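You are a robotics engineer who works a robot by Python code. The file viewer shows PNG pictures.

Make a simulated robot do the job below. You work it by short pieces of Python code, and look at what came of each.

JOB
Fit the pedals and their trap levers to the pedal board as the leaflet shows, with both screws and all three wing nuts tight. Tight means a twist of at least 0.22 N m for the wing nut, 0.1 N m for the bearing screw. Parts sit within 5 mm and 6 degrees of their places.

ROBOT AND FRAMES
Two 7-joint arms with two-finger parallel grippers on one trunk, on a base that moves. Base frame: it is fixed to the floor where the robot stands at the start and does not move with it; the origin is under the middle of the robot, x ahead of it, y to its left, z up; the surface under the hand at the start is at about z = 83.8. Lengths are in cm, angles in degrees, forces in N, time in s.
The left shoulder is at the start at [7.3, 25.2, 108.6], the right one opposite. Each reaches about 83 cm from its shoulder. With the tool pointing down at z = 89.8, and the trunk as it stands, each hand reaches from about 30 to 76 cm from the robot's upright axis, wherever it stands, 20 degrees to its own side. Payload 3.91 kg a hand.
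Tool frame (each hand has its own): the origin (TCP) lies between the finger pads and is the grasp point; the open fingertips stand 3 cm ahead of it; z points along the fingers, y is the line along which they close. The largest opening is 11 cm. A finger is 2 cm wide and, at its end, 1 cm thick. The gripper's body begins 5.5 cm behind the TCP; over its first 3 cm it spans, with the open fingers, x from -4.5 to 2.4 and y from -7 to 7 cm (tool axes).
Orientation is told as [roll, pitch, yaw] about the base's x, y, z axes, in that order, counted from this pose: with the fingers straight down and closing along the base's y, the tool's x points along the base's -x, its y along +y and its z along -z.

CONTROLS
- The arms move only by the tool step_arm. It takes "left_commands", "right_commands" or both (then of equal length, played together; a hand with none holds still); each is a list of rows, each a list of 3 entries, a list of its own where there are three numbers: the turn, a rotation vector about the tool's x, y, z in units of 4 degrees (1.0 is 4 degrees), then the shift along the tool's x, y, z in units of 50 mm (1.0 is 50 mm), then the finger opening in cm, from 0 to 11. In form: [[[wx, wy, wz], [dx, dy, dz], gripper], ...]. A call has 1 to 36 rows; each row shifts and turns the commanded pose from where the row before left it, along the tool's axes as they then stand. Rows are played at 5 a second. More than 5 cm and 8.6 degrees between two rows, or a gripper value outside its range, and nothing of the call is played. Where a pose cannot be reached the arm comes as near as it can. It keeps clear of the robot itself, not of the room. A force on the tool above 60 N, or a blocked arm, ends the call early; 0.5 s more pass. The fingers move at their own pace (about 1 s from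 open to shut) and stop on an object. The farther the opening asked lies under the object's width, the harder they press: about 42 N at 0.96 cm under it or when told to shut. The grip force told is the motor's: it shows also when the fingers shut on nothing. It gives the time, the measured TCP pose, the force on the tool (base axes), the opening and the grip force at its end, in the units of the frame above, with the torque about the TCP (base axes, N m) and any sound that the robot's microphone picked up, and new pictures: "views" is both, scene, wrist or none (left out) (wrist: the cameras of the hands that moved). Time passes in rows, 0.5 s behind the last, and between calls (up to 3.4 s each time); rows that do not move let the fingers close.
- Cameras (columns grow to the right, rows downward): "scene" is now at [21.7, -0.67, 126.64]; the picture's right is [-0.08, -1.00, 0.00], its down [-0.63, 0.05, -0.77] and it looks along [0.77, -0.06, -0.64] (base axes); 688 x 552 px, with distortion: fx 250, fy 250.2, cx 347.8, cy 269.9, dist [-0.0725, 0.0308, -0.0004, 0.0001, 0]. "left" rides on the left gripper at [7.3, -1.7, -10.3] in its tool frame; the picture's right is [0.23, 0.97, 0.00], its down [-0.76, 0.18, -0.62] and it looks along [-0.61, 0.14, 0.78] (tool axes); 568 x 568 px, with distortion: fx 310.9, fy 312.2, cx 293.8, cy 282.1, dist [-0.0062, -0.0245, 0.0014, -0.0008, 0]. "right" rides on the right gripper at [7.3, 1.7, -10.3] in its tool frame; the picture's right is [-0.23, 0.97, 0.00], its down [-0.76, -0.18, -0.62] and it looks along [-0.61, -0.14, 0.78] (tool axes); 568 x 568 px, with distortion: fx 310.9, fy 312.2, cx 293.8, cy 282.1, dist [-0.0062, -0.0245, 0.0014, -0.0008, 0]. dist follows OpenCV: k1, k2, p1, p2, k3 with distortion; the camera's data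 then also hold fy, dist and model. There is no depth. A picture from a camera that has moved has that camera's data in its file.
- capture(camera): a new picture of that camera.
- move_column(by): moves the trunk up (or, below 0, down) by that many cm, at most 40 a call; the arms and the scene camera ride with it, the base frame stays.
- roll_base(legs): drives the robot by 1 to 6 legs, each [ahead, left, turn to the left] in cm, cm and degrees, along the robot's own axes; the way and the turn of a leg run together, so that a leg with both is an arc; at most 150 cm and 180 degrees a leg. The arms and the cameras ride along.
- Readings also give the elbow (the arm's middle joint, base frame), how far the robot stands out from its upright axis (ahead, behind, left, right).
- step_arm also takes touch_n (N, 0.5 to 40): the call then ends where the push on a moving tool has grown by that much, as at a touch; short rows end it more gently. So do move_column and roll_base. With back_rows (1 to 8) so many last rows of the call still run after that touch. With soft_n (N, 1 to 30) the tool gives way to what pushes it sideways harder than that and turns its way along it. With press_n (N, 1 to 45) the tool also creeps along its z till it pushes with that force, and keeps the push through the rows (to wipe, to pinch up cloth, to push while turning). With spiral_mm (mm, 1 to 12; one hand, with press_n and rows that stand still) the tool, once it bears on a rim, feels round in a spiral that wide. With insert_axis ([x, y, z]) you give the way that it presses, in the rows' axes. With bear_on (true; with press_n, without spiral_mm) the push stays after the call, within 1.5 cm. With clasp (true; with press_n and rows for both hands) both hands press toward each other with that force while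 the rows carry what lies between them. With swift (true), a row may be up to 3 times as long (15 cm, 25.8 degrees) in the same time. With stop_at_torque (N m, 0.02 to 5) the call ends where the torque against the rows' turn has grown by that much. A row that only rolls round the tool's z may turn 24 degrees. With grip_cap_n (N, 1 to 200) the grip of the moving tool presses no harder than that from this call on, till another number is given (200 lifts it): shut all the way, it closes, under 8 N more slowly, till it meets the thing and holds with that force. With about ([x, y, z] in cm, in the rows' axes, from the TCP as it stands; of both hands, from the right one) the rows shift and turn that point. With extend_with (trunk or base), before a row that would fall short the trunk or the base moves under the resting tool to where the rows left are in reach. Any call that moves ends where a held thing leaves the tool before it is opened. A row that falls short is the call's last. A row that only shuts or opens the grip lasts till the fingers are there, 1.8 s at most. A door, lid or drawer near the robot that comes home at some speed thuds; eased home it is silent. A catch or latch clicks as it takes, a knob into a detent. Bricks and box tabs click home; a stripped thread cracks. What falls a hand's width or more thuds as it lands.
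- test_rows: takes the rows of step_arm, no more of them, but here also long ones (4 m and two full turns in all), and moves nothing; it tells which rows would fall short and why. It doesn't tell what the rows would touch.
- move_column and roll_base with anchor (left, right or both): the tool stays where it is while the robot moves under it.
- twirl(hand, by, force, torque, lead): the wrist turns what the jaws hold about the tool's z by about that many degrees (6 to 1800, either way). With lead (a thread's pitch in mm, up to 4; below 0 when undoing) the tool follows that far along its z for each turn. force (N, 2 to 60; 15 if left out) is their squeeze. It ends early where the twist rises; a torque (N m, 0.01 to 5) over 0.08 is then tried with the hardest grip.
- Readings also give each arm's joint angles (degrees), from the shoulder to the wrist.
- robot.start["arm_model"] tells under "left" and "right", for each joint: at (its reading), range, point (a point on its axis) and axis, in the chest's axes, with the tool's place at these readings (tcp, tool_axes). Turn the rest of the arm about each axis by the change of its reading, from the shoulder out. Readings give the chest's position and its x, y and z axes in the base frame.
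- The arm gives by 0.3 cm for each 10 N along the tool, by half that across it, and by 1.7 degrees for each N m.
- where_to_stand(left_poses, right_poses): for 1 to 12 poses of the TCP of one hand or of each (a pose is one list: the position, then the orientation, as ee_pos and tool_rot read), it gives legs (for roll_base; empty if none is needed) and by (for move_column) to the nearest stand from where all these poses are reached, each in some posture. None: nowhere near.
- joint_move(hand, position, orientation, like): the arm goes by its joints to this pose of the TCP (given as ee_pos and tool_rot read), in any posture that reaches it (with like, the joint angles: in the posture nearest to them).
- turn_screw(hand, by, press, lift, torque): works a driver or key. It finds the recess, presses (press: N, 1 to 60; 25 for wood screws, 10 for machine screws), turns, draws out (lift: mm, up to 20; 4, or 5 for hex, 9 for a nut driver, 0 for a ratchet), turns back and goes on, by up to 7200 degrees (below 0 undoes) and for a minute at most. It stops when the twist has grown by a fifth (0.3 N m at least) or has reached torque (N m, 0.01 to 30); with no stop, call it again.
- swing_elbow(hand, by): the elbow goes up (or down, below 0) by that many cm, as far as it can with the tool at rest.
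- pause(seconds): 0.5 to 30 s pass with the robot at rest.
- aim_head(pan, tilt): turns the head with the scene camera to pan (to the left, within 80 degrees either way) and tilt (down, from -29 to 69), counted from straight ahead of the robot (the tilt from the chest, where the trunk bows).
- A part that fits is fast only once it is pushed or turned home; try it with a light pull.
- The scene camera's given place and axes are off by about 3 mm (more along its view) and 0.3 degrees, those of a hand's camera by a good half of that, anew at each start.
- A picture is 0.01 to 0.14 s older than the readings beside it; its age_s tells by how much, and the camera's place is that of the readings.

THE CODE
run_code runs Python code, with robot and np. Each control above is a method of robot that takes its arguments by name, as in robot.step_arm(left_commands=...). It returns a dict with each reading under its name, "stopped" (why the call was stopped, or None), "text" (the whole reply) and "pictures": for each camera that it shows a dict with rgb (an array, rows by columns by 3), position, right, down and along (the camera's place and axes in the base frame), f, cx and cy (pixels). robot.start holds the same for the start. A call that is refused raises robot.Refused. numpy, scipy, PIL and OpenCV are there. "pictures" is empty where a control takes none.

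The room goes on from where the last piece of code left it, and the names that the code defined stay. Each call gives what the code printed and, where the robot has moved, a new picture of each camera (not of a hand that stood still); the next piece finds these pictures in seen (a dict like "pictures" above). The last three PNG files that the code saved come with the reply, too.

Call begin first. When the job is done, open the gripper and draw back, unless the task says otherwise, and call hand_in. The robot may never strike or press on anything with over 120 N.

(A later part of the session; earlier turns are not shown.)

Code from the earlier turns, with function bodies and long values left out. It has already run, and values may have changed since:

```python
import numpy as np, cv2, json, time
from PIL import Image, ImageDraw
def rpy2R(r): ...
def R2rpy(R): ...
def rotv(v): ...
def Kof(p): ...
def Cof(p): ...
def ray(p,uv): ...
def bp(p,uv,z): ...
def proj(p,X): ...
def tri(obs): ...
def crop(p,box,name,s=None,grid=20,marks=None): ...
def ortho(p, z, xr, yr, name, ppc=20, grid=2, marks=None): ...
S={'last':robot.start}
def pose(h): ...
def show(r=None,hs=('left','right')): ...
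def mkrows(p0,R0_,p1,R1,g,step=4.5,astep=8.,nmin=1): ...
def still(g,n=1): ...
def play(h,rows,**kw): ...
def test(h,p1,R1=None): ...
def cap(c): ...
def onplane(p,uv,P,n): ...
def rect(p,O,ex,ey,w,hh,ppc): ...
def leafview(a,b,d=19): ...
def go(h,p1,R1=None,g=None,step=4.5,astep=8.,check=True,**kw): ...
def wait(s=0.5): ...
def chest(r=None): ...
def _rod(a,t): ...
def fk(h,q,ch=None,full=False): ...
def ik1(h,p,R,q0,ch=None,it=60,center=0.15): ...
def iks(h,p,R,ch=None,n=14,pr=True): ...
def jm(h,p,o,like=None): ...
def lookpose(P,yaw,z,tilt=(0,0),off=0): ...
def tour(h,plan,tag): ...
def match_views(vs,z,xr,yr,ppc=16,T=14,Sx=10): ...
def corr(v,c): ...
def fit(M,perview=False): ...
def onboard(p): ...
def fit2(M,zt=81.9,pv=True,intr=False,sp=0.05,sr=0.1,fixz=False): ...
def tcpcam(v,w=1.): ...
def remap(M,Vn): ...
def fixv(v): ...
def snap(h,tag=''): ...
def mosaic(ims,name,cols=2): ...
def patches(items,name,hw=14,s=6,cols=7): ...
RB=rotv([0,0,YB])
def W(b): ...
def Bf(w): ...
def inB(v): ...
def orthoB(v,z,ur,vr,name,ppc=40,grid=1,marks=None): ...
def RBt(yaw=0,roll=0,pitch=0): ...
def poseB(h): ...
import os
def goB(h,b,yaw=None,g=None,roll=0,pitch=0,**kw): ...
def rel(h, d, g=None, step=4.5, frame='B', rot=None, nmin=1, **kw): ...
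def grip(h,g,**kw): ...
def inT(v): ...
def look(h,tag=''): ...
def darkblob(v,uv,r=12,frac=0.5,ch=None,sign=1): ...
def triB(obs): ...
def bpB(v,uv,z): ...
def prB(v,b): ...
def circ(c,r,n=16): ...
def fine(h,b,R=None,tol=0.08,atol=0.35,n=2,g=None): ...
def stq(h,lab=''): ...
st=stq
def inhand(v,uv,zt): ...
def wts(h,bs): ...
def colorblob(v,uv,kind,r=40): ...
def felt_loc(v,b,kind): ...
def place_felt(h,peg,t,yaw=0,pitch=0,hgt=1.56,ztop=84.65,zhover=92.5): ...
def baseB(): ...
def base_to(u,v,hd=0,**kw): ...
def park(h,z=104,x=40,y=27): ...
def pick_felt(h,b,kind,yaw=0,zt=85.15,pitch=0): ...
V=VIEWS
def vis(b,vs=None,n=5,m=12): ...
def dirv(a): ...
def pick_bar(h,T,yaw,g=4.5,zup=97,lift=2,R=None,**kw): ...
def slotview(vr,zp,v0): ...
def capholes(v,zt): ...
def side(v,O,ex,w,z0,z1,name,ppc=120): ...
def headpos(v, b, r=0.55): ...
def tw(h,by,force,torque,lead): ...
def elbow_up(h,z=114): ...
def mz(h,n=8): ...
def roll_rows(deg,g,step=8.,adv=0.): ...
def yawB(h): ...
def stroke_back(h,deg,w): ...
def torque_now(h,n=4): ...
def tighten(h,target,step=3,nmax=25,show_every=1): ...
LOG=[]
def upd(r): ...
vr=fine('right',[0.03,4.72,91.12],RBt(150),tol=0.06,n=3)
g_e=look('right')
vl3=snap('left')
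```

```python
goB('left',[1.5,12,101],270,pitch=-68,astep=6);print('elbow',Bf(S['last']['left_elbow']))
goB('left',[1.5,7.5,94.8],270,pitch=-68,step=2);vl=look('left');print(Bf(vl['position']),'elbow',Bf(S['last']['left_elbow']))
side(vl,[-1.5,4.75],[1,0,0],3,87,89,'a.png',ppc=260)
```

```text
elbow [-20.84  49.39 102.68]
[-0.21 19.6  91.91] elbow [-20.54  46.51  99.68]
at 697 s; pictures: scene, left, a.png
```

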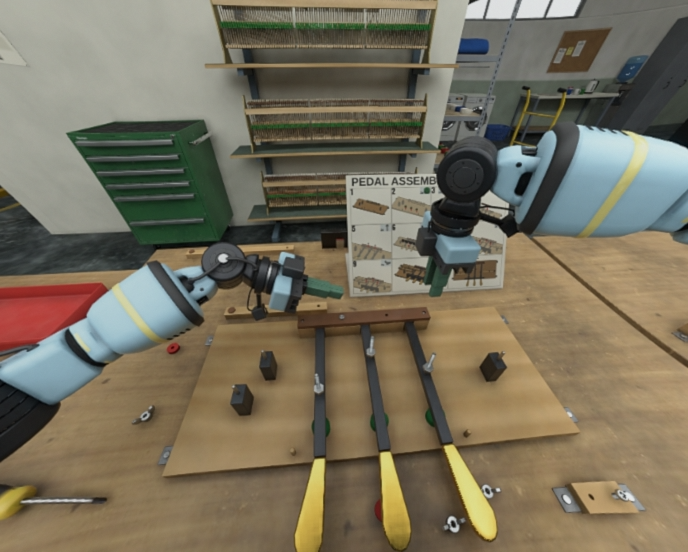

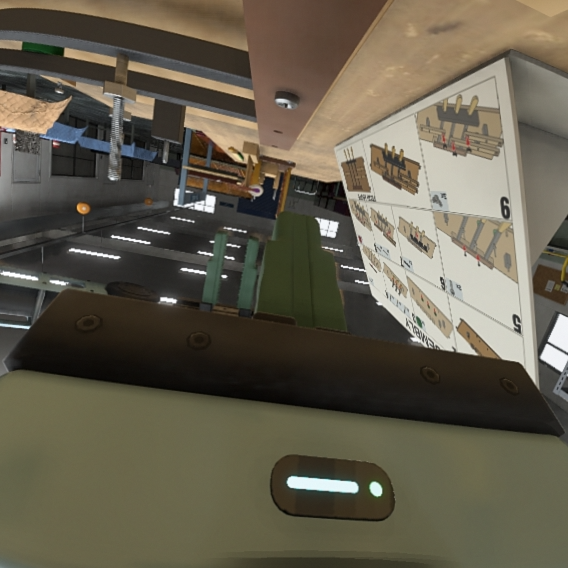

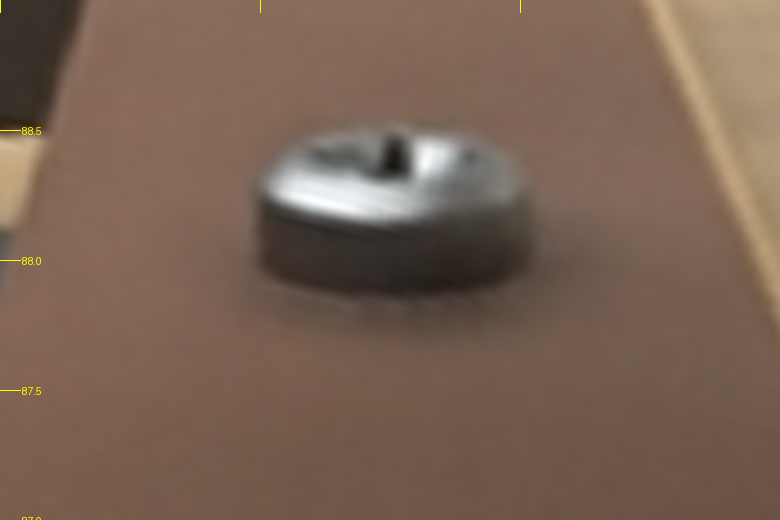

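```python
goB('left',[1.5,20,96],270,pitch=-68,step=2.5)
def screw_stroke(h,c,z,thr,yaw0=150,nseg=6,seg=35,w=2.0):
    goB(h,[c[0],c[1],z+1.0],yaw0,g=w,step=1.5);elbow_up(h,112)
    v=fine(h,[c[0],c[1],z],RBt(yaw0),tol=0.06,n=3);print('tcp',Bf(v['tcp']))
    grip(h,0,grip_cap_n=200);wait();st(h,'grip');tot=0
    for k in range(nseg):
        y0=yawB(h);r=play(h,roll_rows(seg,0,step=2.5),stop_at_torque=thr);tot+=(y0-yawB(h)+180)%360-180
        print('   %.0f'%tot,'z',r[h+'_ee_pos'][2],'F',r[h+'_force'],'Mz',r[h+'_moment'][2],'w',r[h+'_grip_width'])
        if r['stopped']: return True
    return False
goB('right',[0,4.8,97],150)
done=screw_stroke('right',[0.0,4.82],91.09,0.15)
```

```text
tcp [ 0.08  4.86 91.05]
grip r B [-0.04  4.77 91.06] [  0.3  -0.2 150.1] F [-2.  -3.2  0.6] M [-0.04  0.01 -0.02] w 0.91 g 41.9
   35 z 91.0 F [-3.0, 0.4, 0.5] Mz -0.03 w 0.91
   70 z 91.03 F [2.1, 2.8, 1.0] Mz -0.02 w 0.91
   105 z 90.99 F [3.4, -0.9, 1.2] Mz 0.0 w 0.92
   140 z 91.0 F [3.3, -1.8, -0.1] Mz 0.02 w 0.92
   175 z 91.0 F [4.4, -1.7, -0.3] Mz 0.01 w 0.92
   210 z 90.97 F [2.2, -4.0, -0.3] Mz 0.0 w 0.91
at 727 s; pictures: scene, right, left
```

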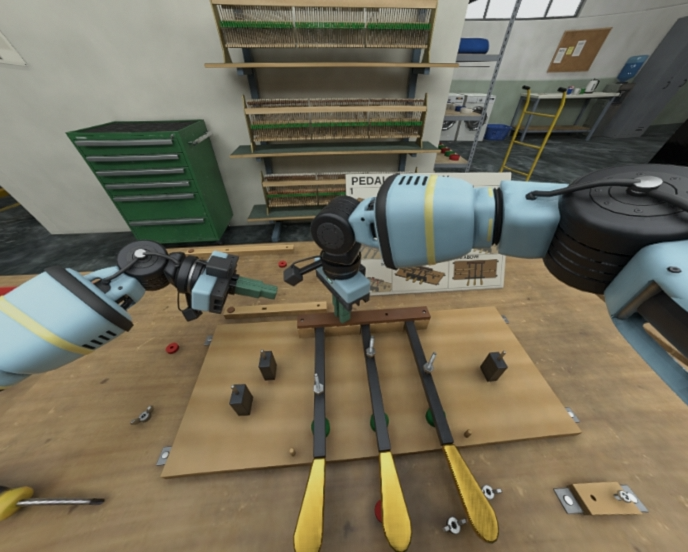

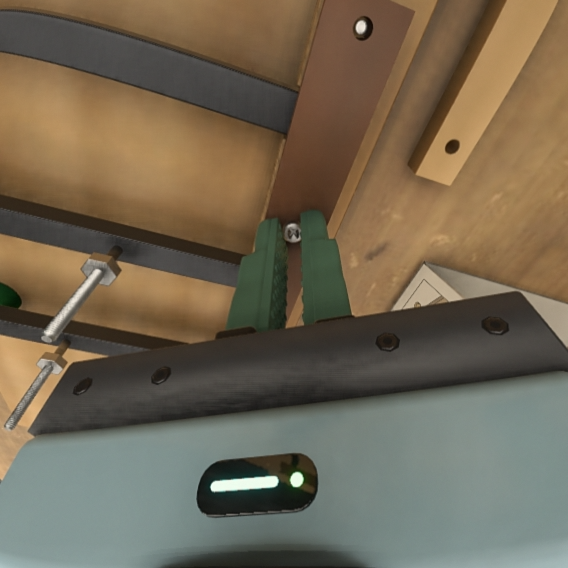

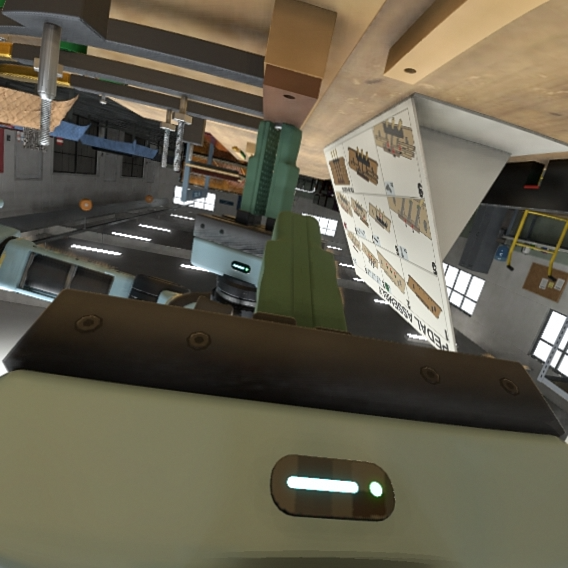

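```python
def unwind(h,deg,w=2.0,up=1.0):
    grip(h,w);rel(h,[0,0,up],step=1.0);play(h,roll_rows(-deg,w,step=20))
unwind('right',210)
done=screw_stroke('right',[0.02,4.76],91.07,0.15)
```

```text
tcp [-0.01  4.7  91.14]
grip r B [ 0.05  4.66 91.12] [ -0.2   0.3 150.3] F [-1.3 -1.7 -0.7] M [ 0.   -0.03  0.  ] w 0.92 g 41.7
   35 z 91.13 F [0.0, -4.1, 0.0] Mz 0.05 w 0.91
   70 z 91.14 F [-2.3, -0.7, 0.7] Mz -0.01 w 0.89
   104 z 91.13 F [-0.6, -0.7, 0.4] Mz 0.1 w 0.9
   140 z 91.13 F [0.5, 0.3, -0.1] Mz 0.17 w 0.9
   175 z 91.13 F [1.5, -3.4, -0.3] Mz 0.08 w 0.89
   210 z 91.13 F [-0.3, -1.0, 0.2] Mz 0.09 w 0.9
at 758 s; pictures: scene
```

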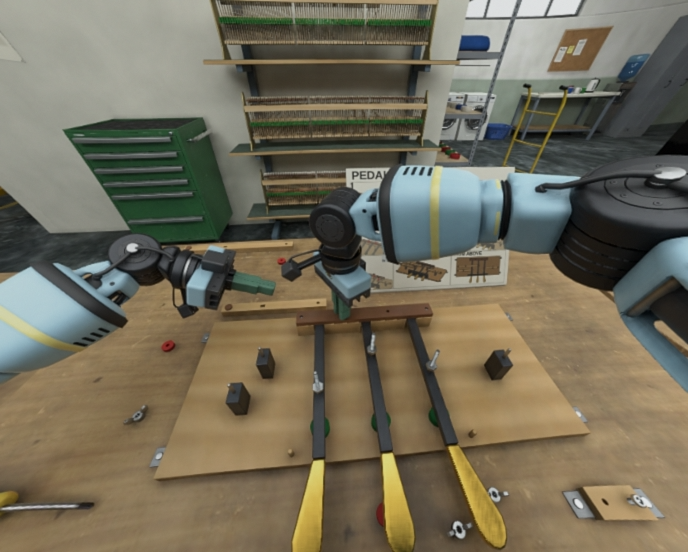

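```python
print(S['last']['trunk travel left (down, up)'],S['last']['chest position'])
unwind('right',180)
goB('right',[0.02,4.76,92],120,step=1.5);v=fine('right',[0.02,4.76,91.02],RBt(120),tol=0.05,n=3);print(Bf(v['tcp']));st('right')
grip('right',0,grip_cap_n=200);ims=[look('right')];st('right','grip')
for k in range(3):
    y0=yawB('right');r=play('right',roll_rows(15,0,step=1.5),stop_at_torque=0.25);print(round(y0-yawB('right'),1),r['right_ee_pos'][2],r['right_force'],r['right_moment'],r['right_grip_width']);ims.append(snap('right'))
    if r['stopped']:break
mosaic([crop(o,(277,217,309,251),None,s=9,grid=0) for o in ims],'a.png',4)
```

```text
[-36.6, 14.8] [13.61, -25.21, 110.9]
[ 0.04  4.84 91.08]
 r B [ 0.06  4.85 91.04] [ -0.2  -0.1 119.8] F [ 0.1 -0.3  0.2] M [-0.01  0.02  0.01] w 2.0 g 0.0
grip r B [ 0.21  4.76 91.12] [ -0.1  -0.2 119.9] F [-2.  -1.4  2.1] M [-0.06  0.04  0.01] w 0.9 g 41.9
14.8 91.21 [1.0, -0.8, 2.5] [0.03, -0.02, 0.1] 0.86
14.9 91.21 [0.6, -0.5, 2.6] [0.0, 0.0, 0.13] 0.86
14.9 91.21 [-0.1, 0.3, 2.5] [-0.03, -0.05, 0.13] 0.93
at 776 s; pictures: scene, right, a.png
```

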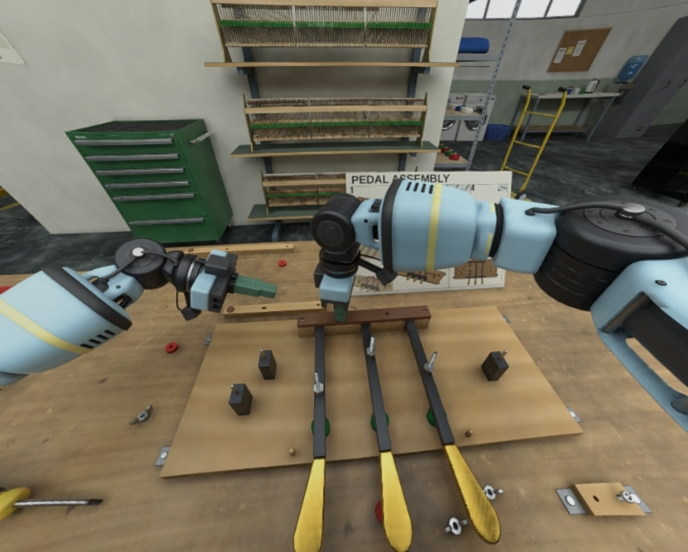

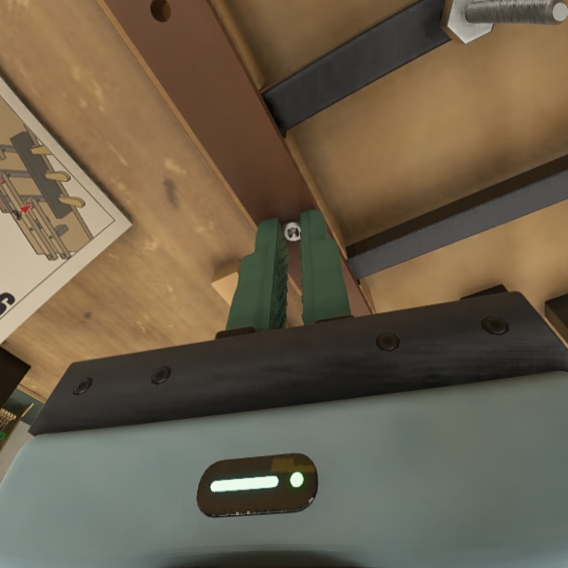

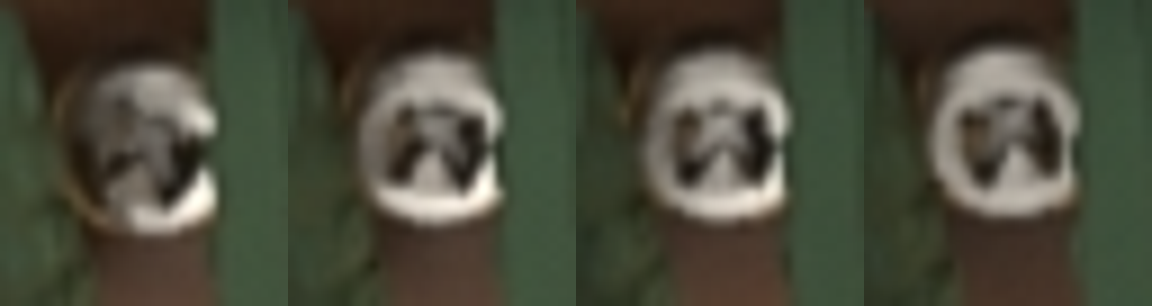

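```python
unwind('right',75,up=0.4)
v=fine('right',[0.02,4.78,91.3],RBt(150),tol=0.06,n=3)
rel('right',[0,0,-0.8],step=0.05,touch_n=3.5);rel('right',[0,0,-0.06]);wait();st('right','touch')
grip('right',0,grip_cap_n=200);ims=[look('right')];st('right','grip')
for k in range(3):
    y0=yawB('right');r=play('right',roll_rows(15,0,step=1.5),stop_at_torque=0.28);print(round(y0-yawB('right'),1),r['right_ee_pos'][2],r['right_force'],r['right_moment'],r['right_grip_width']);ims.append(snap('right'))
    if r['stopped']:break
mosaic([crop(o,(277,217,309,251),None,s=9,grid=0) for o in ims],'a.png',4)
```

```text
STOP stopped in row 11 (right hand): the force on the tool changed by as much as was asked; the commanded pose now lies on the row's line, as far along as the tool got
touch r B [ 0.    4.83 90.89] [  0.   -0.1 149.8] F [ 0.2 -0.1  3.2] M [-0.    0.01 -0.03] w 2.01 g 0.0
grip r B [ 0.06  4.71 91.  ] [  0.1  -0.1 149.8] F [-1.3 -0.9  3.5] M [-0.02  0.02 -0.04] w 0.93 g 42.1
14.5 91.02 [-0.3, -2.2, 4.5] [-0.07, 0.04, 0.15] 0.86
15.0 91.03 [-0.2, -0.8, 3.6] [0.02, 0.0, 0.1] 0.91
15.1 91.03 [0.7, 0.0, 3.8] [0.04, -0.01, 0.14] 0.91
at 793 s; pictures: scene, right, a.png
```

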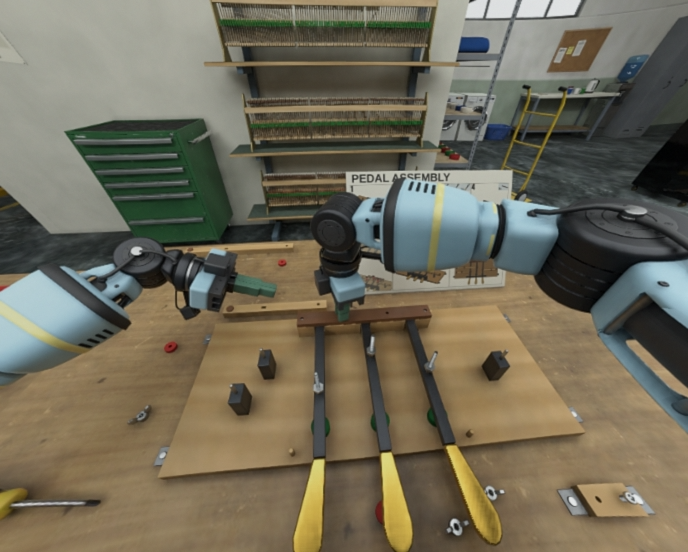

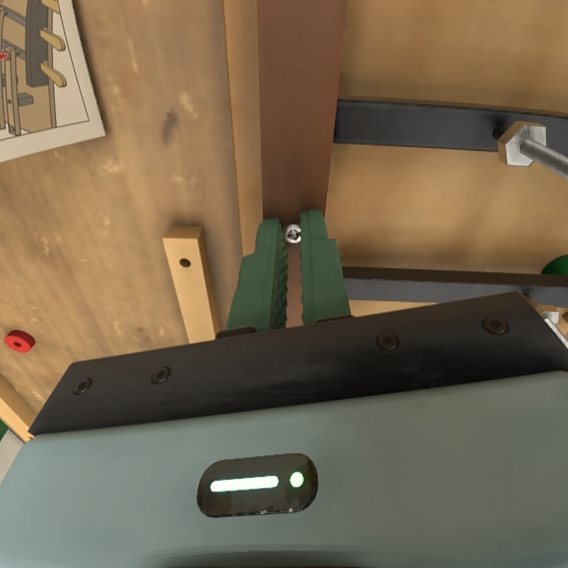

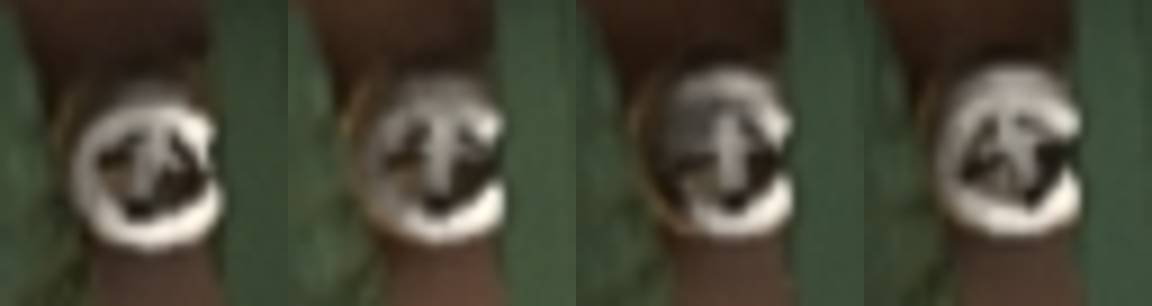

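```python
grip('right',2.2);rel('right',[0,0,8],step=2)
goB('left',[-2,26,103],270,pitch=-30);goB('left',[-10,30,103],180);goB('left',[-12,32,103],30);elbow_up('left',114)
goB('right',[-8,-18,101],0)
base_to(-63,0,0)
sB=np.array([-30.97,-31.16,84.97])
goB('right',[sB[0],sB[1],99],0,g=2.4);goB('right',[sB[0],sB[1],89],0,step=2.5);v=fine('right',[sB[0],sB[1],88.6],RBt(0));I1=headpos(v,sB)
rel('right',[0,0,-1.1],step=0.4);v=fine('right',[sB[0],sB[1],87.4],RBt(0),tol=0.06,n=3);I2=headpos(v,sB);print(Bf(v['tcp']));st('right')
mosaic([I1,I2],'a.png')
```

```text
base [-62.79   0.18   0.27] None []
[-30.95 -31.09  87.48]
 r B [-30.94 -31.08  87.45] [ 0.2  0.2 -0.1] F [-0.3  0.4 -0.3] M [ 0.01  0.02 -0.02] w 2.4 g 0.0
at 819 s; pictures: scene, right, left, a.png
```

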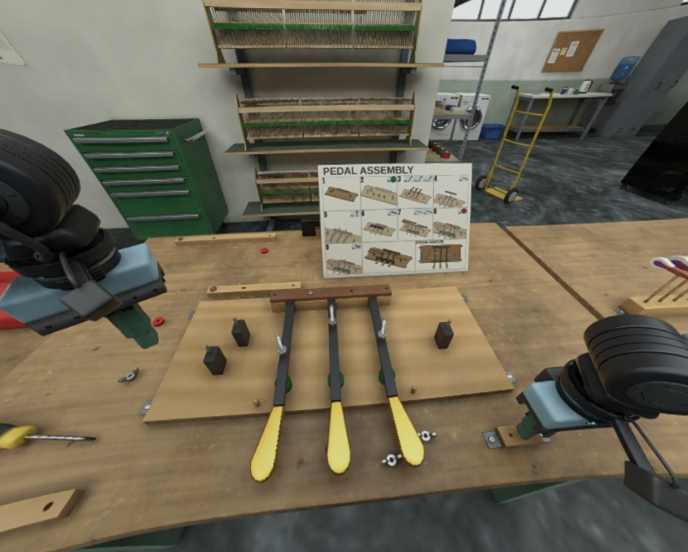

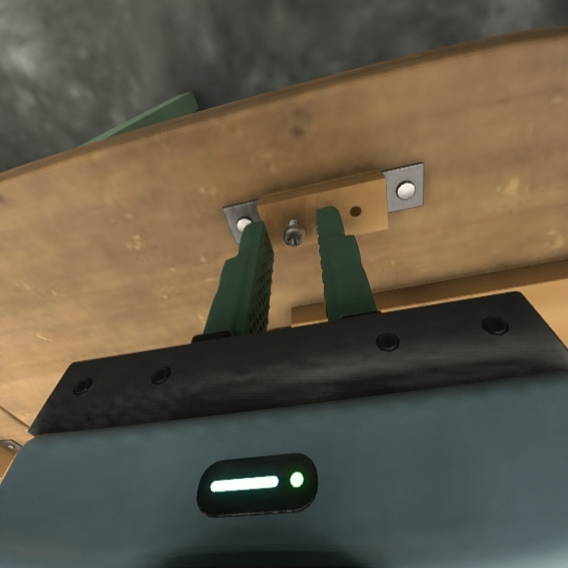

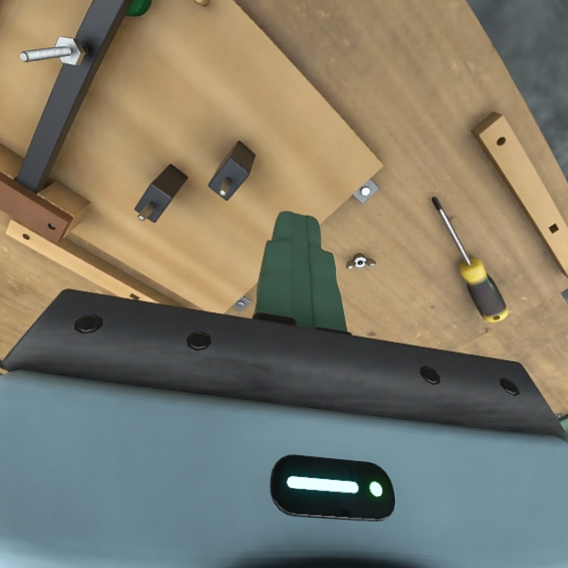

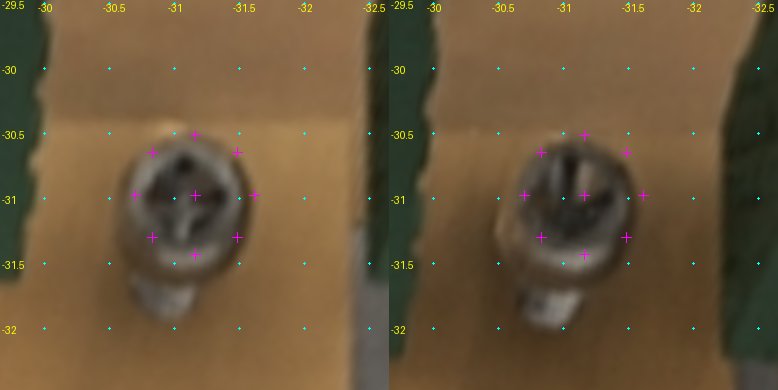

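```python
rel('right',[-0.03,0,-0.06])
grip('right',0,grip_cap_n=30);g0=look('right');st('right','grip')
rel('right',[0,0,3],step=0.3,touch_n=8);st('right','lift')
rel('right',[0,0,10],step=2.5);goB('right',[-24,-26,101],0)
base_to(-56,2,0)
goB('right',[0,-4.75,101],0);elbow_up('right',116);goB('right',[0,-4.75,94],0,step=2);vr=fine('right',[-0.03,-4.78,93.3],RBt(0),tol=0.06)
goB('left',[2,22,101],0,roll=-20);goB('left',[3,11,95],0,roll=-48,step=2.5);vl=look('left')
print(Bf(vr['tcp']),Bf(vl['position']))
I1=side(vl,[-2,-4.75],[1,0,0],4,86.5,91,None,ppc=100)
I2=crop(vr,(265,185,325,260),None,s=6,grid=10,marks=[prB(vr,[0,-4.75,87.85])])
mosaic([I1,I2],'a.png')
```

```text
grip r B [-30.94 -31.08  87.45] [ 0.2  0.2 -0.1] F [-0.2 -0.6 -0.7] M [-0.04 -0.    0.02] w 0.98 g 26.2
lift r B [-30.95 -31.15  90.45] [ 0.1  0.2 -0.1] F [0.4 0.2 0. ] M [-0.01  0.03  0.  ] w 0.98 g 25.9
base [-56.     1.79  -0.03] None []
[ 0.01 -4.88 93.33] [ -4.54  17.56 103.16]
at 837 s; pictures: scene, right, left, a.png
```

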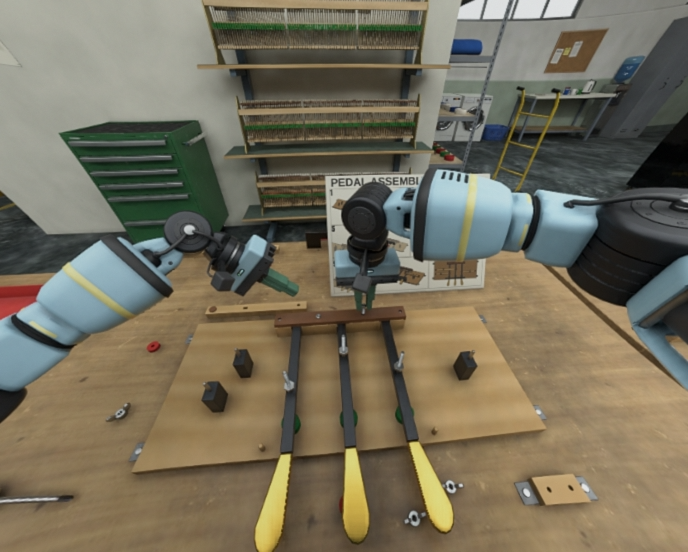

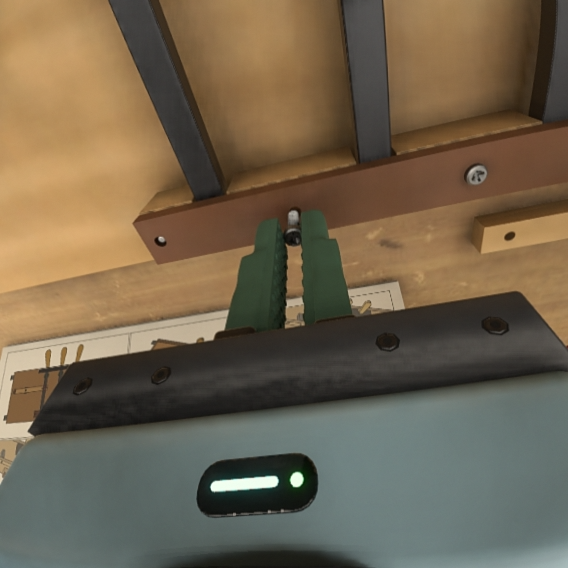

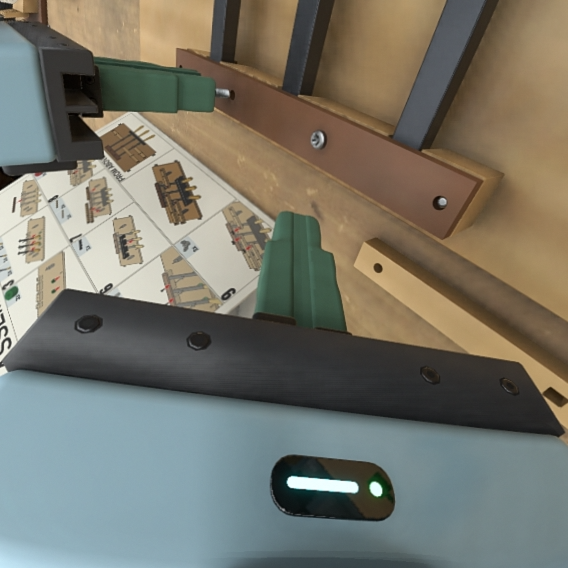

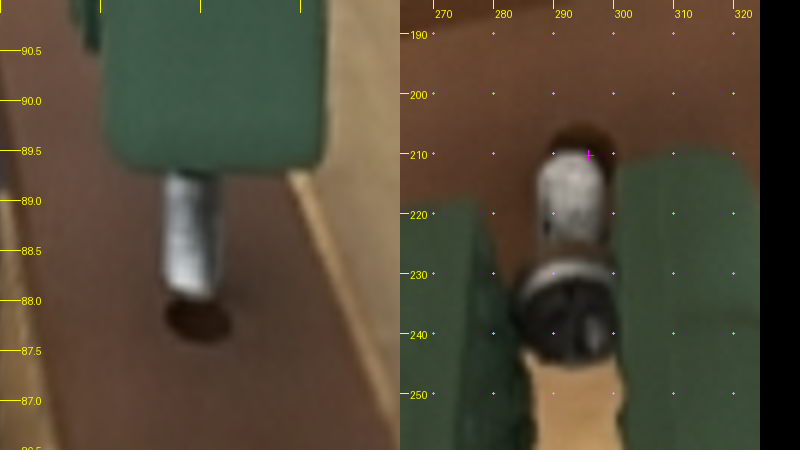

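```python
rel('right',[0.04,0.09,-0.1])
rel('right',[0,0,-2.2],step=0.1,touch_n=4);vr=look('right');st('right');print(Bf(vr['tcp']))
if Bf(vr['tcp'])[2]<91.7:
    goB('left',[2,18,98],0,roll=-48,step=2.5)
    elbow_up('right',116);print(Bf(S['last']['right_elbow']))
    r=play('right',roll_rows(75,0,step=5,adv=0.02));st('right')
    tw('right',300,20,0.07,1.0)
    vr=look('right');crop(vr,(265,205,325,260),'a.png',s=6,grid=10)
```

```text
STOP stopped in row 22 (right hand): the force on the tool changed by as much as was asked; the commanded pose now lies on the row's line, as far along as the tool got
 r B [-0.1  -4.81 91.35] [ 0.  -0.1  0.4] F [-0.   1.2 -0.3] M [ 0.01  0.01 -0.02] w 0.98 g 26.1
[-0.1  -4.78 91.31]
[-16.55 -30.52 114.25]
 r B [-0.06 -4.77 91.33] [ -0.1  -0.1 -74.9] F [ 1.1  2.8 -0.6] M [0.06 0.02 0.02] w 0.98 g 26.4
twirl r B [ 0.02 -4.8  91.31] [ -0.4   0.6 -15.7] F [-0.   0.3  0.5] M [ 0.   -0.01 -0.02] w 1.79 g 0.0
    ['fingers rolled: 300.0', 'strokes: 3']
   elbow [-17.33 -29.01 102.82] [99.7, 14.3, -64.4, 80.4, 68.4, -106.9, 74.7] None
at 872 s; pictures: scene, right, left, a.png
```

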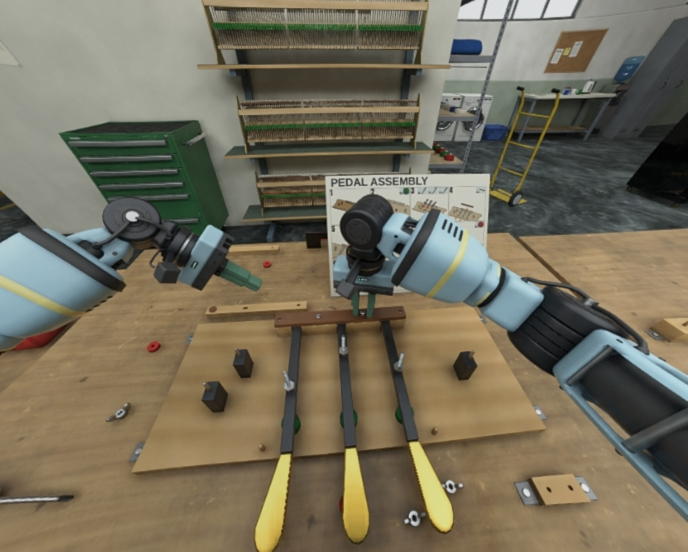

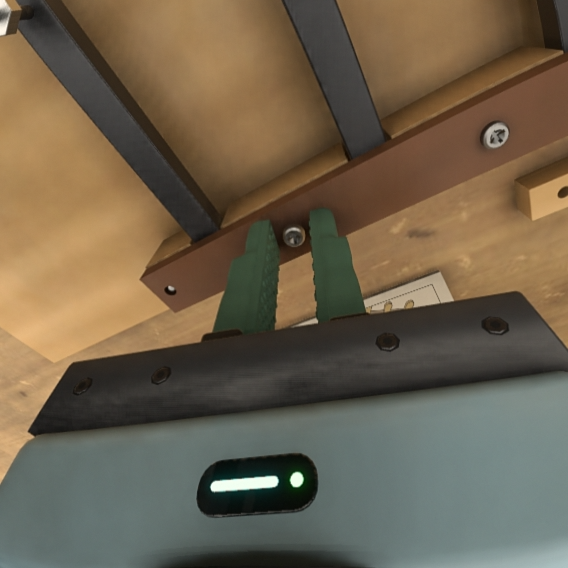

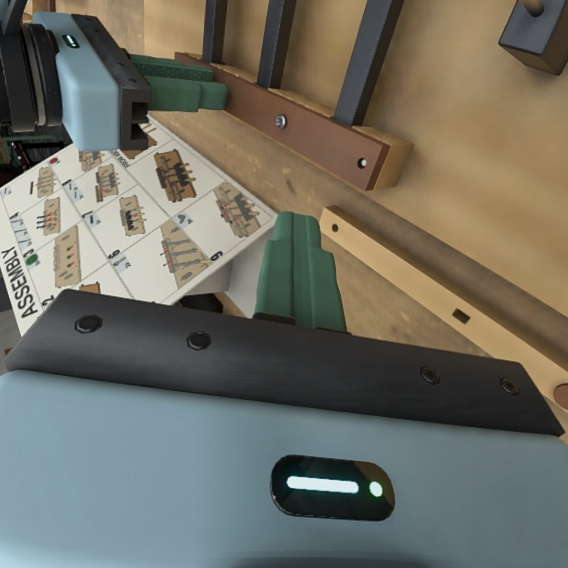

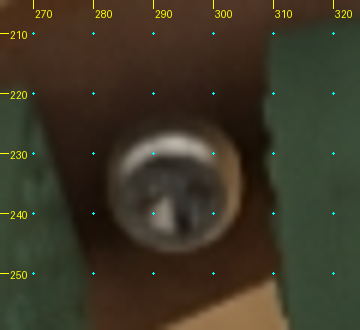

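```python
def run_down(h,c,zs,thr=0.1,yaw0=150,deg=210,w=2.0,cap=25,step=6,pitch=0.1):
    for z in zs:
        grip(h,w)
        back=(yaw0-yawB(h)+45)%360-45
        play(h,roll_rows(-back,w,step=20));elbow_up(h,112)
        v=fine(h,[c[0],c[1],z],RBt(yaw0),tol=0.09,n=2)
        grip(h,0,grip_cap_n=cap);y0=yawB(h);w0=S['last'][h+'_grip_width']
        r=play(h,roll_rows(deg,0,step=step,adv=0.0),stop_at_torque=thr)
        print('z %.2f'%Bf(v['tcp'])[2],'turned %.0f'%((y0-yawB(h)+20)%360-20),'w',w0,r[h+'_grip_width'],'F',r[h+'_force'],'Mz',r[h+'_moment'][2],'elbow',r[h+'_elbow'][2])
        if r['stopped']: return True
    return False
d=run_down('right',[0.0,-4.76],[91.27,91.22,91.18,91.15,91.12,91.1])
```

```text
z 91.31 turned 210 w 0.95 0.94 F [0.9, -2.6, 0.2] Mz 0.03 elbow 111.07
z 91.22 turned 210 w 0.96 0.96 F [2.9, -0.9, -0.4] Mz 0.0 elbow 111.06
z 91.21 turned 210 w 0.97 0.97 F [0.1, 0.1, 0.2] Mz 0.0 elbow 110.95
z 91.21 turned 210 w 0.96 0.96 F [0.8, -0.4, 0.2] Mz 0.0 elbow 110.99
z 91.11 turned 210 w 0.99 0.99 F [-2.6, 2.4, 0.5] Mz -0.02 elbow 110.74
z 91.10 turned 210 w 0.94 0.94 F [-0.5, 3.0, -0.3] Mz 0.05 elbow 111.3
at 951 s; pictures: scene, right
```

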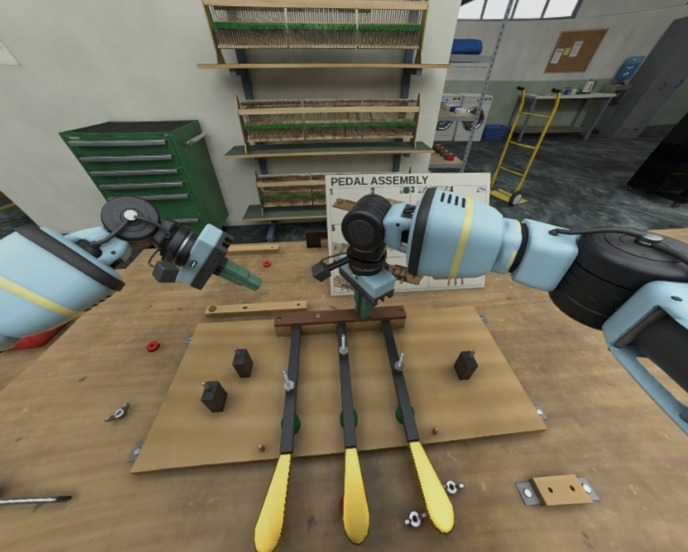

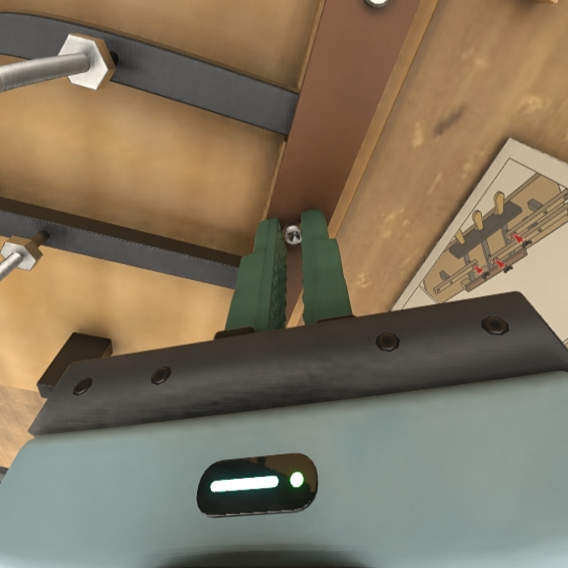

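```python
d=run_down('right',[0.0,-4.76],[91.07,91.05,91.05],cap=200,step=4,deg=140,thr=0.11)
```

```text
STOP stopped in row 8 (right hand): the torque grew by the amount asked; the commanded pose is now the measured one
z 91.05 turned 25 w 0.95 0.95 F [1.3, 1.8, 0.0] Mz -0.02 elbow 110.95
at 958 s; pictures: scene, right
```

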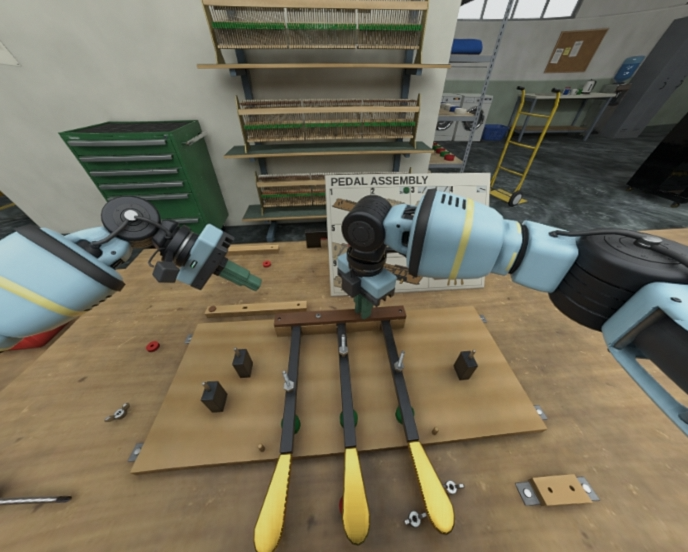

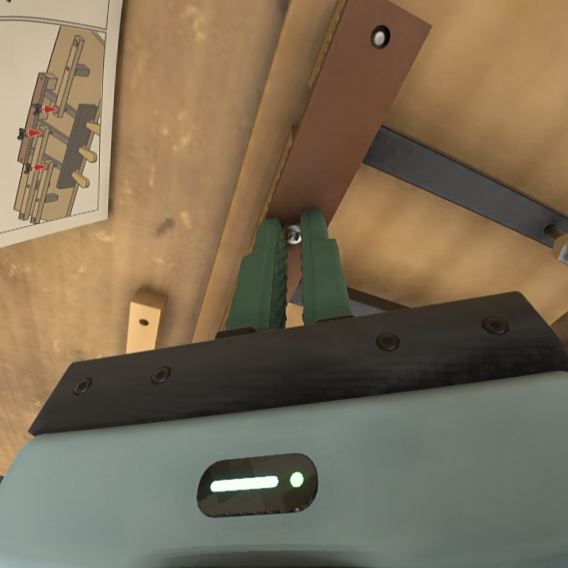

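```python
ims=[snap('right')]
for k in range(5):
    y0=yawB('right');r=play('right',roll_rows(15,0,step=1.5),stop_at_torque=0.28);print(round(y0-yawB('right'),1),r['right_ee_pos'][2],r['right_force'],r['right_moment'],r['right_grip_width']);ims.append(snap('right'))
    if r['stopped']:break
mosaic([crop(o,(277,218,309,252),None,s=6,grid=0) for o in ims],'a.png',6)
```

```text
15.0 90.93 [-0.9, 0.2, 0.1] [0.01, 0.01, -0.03] 0.95
14.9 90.93 [1.1, 0.1, -0.6] [-0.11, 0.03, 0.16] 0.95
14.9 90.93 [3.0, -1.0, -0.1] [0.02, 0.03, 0.11] 0.95
15.2 90.93 [3.3, -0.8, 0.2] [0.03, 0.05, 0.15] 0.95
14.9 90.93 [0.4, -1.6, -0.3] [0.07, -0.02, -0.01] 0.95
at 970 s; pictures: scene, right, a.png
```

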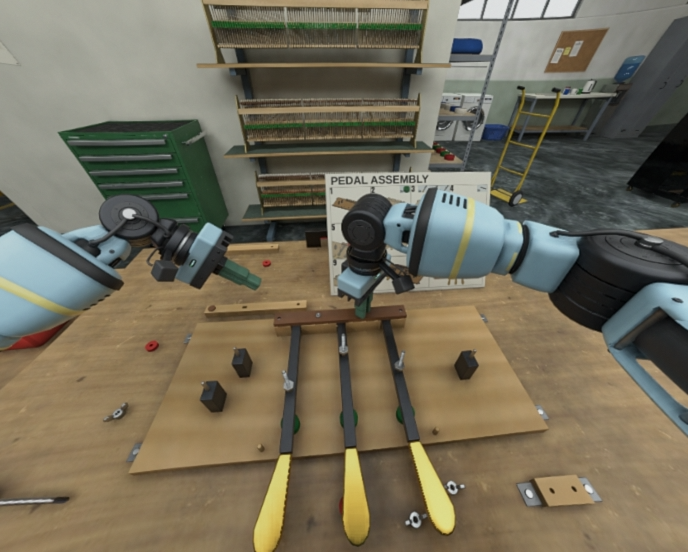

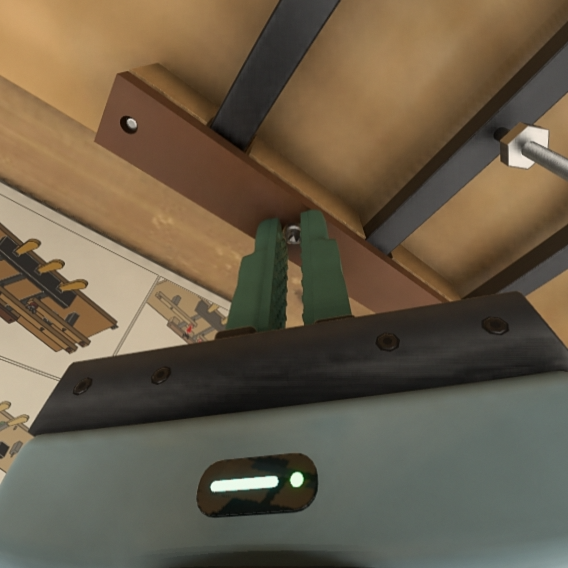

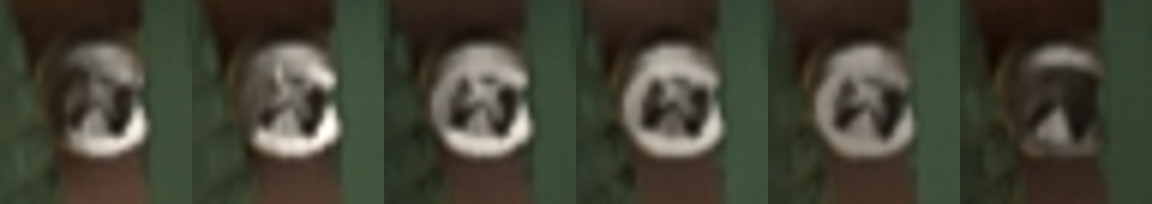

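```python
grip('right',2.2);rel('right',[0,0,10],step=2)
goB('left',[-6,28,102],0,g=11);goB('right',[-12,-20,103],0)
base_to(-66,22,0)
ids=[]
for b,yaw in [([-24,50,98],0),([-24,53,98],82)]:
    goB('left',b,yaw);ids.append(look('left')['id'])
print(ids)
orthoB(V[ids[0]],83.2,(-29,-18),(36,62),'a.png',ppc=44,grid=1);orthoB(V[ids[1]],83.2,(-29,-18),(36,62),'b.png',ppc=44,grid=1)
mosaic([Image.open('a.png'),Image.open('b.png')],'a.png',1);os.remove('b.png')
```

```text
base [-66.2   21.71   0.37] None []
  off left [-0.21  0.13 -0.21] 0.3
[249, 250]
at 984 s; pictures: scene, right, left, a.png
```

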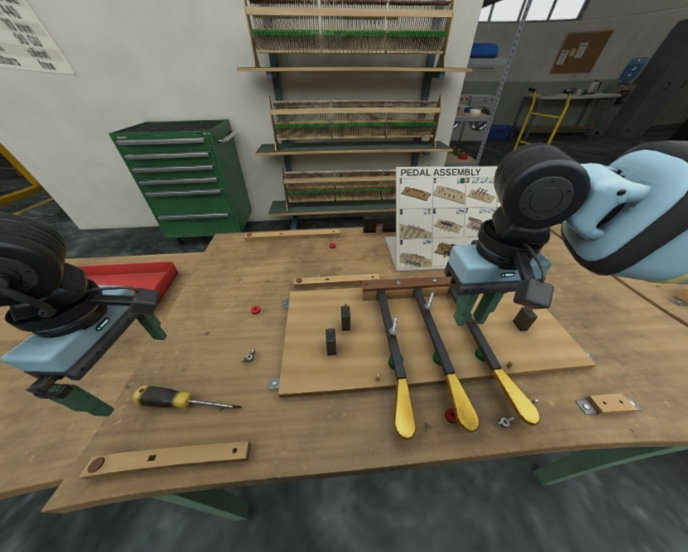

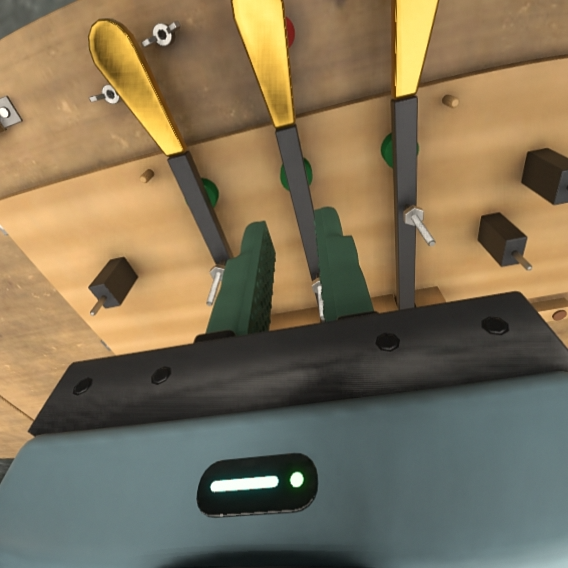

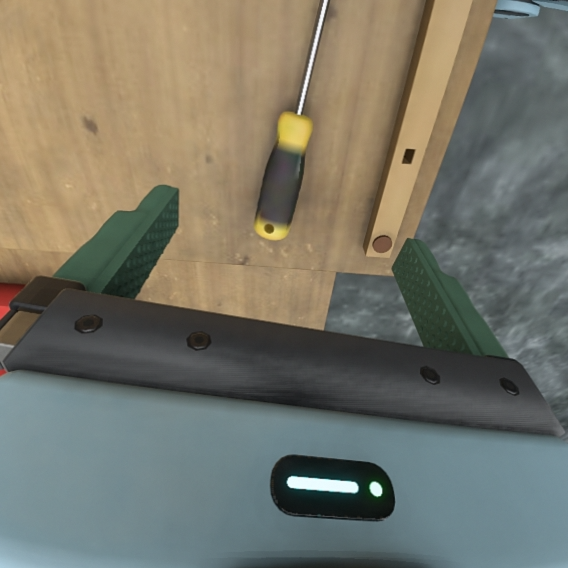

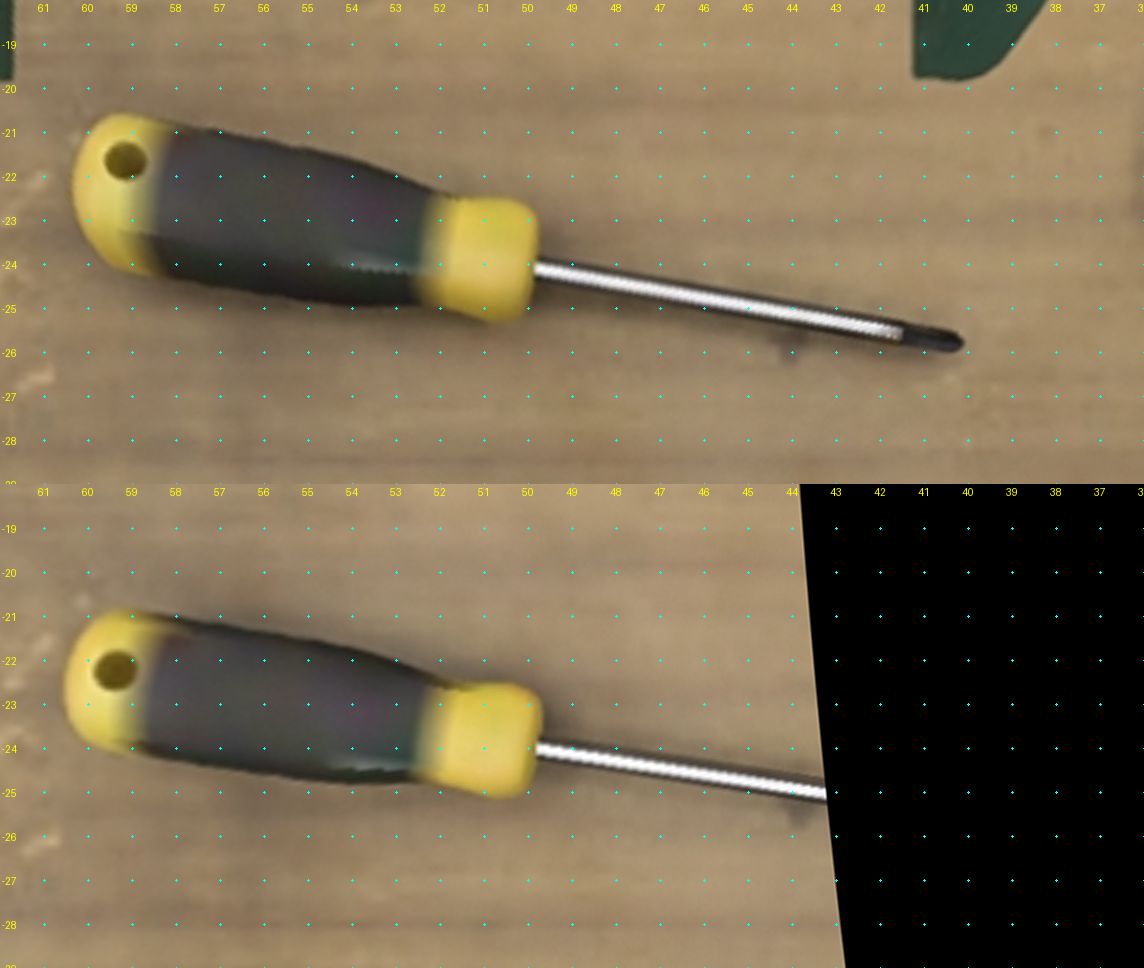

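```python
SDyaw=81.2;SDpit=-4.5
axp=np.array([-23.8,51.3,83.15]);R=RBt(SDyaw,0,SDpit);T=axp-(RB.T@R[:,2])*2.0;print(T)
g0,v=pick_bar('left',T,SDyaw,g=5.5,zup=95,lift=3,pitch=SDpit)
SD_T=Bf(g0['tcp']);SD_R=g0['R'].copy();SD_g0=g0
mosaic([g0['rgb'][:350],v['rgb'][:350]],'a.png')
```

```text
[-23.82  51.14  85.14]
[-23.97  51.23  85.04] [-23.82  51.14  85.14]
 l B [-23.92  51.2   85.  ] [-0.  -4.6 80.9] F [-0.  -0.6 -0.1] M [ 0.01 -0.02 -0.01] w 5.46 g 0.2
grip l B [-23.91  51.2   85.02] [-0.  -4.6 80.9] F [0.4 0.1 0.1] M [ 0.   -0.05 -0.01] w 2.61 g 41.6
lift l B [-23.96  51.27  88.09] [-0.  -4.6 80.9] F [ 0.7 -0.2  0. ] M [0.02 0.   0.  ] w 2.61 g 42.3
at 993 s; pictures: scene, left, a.png
```

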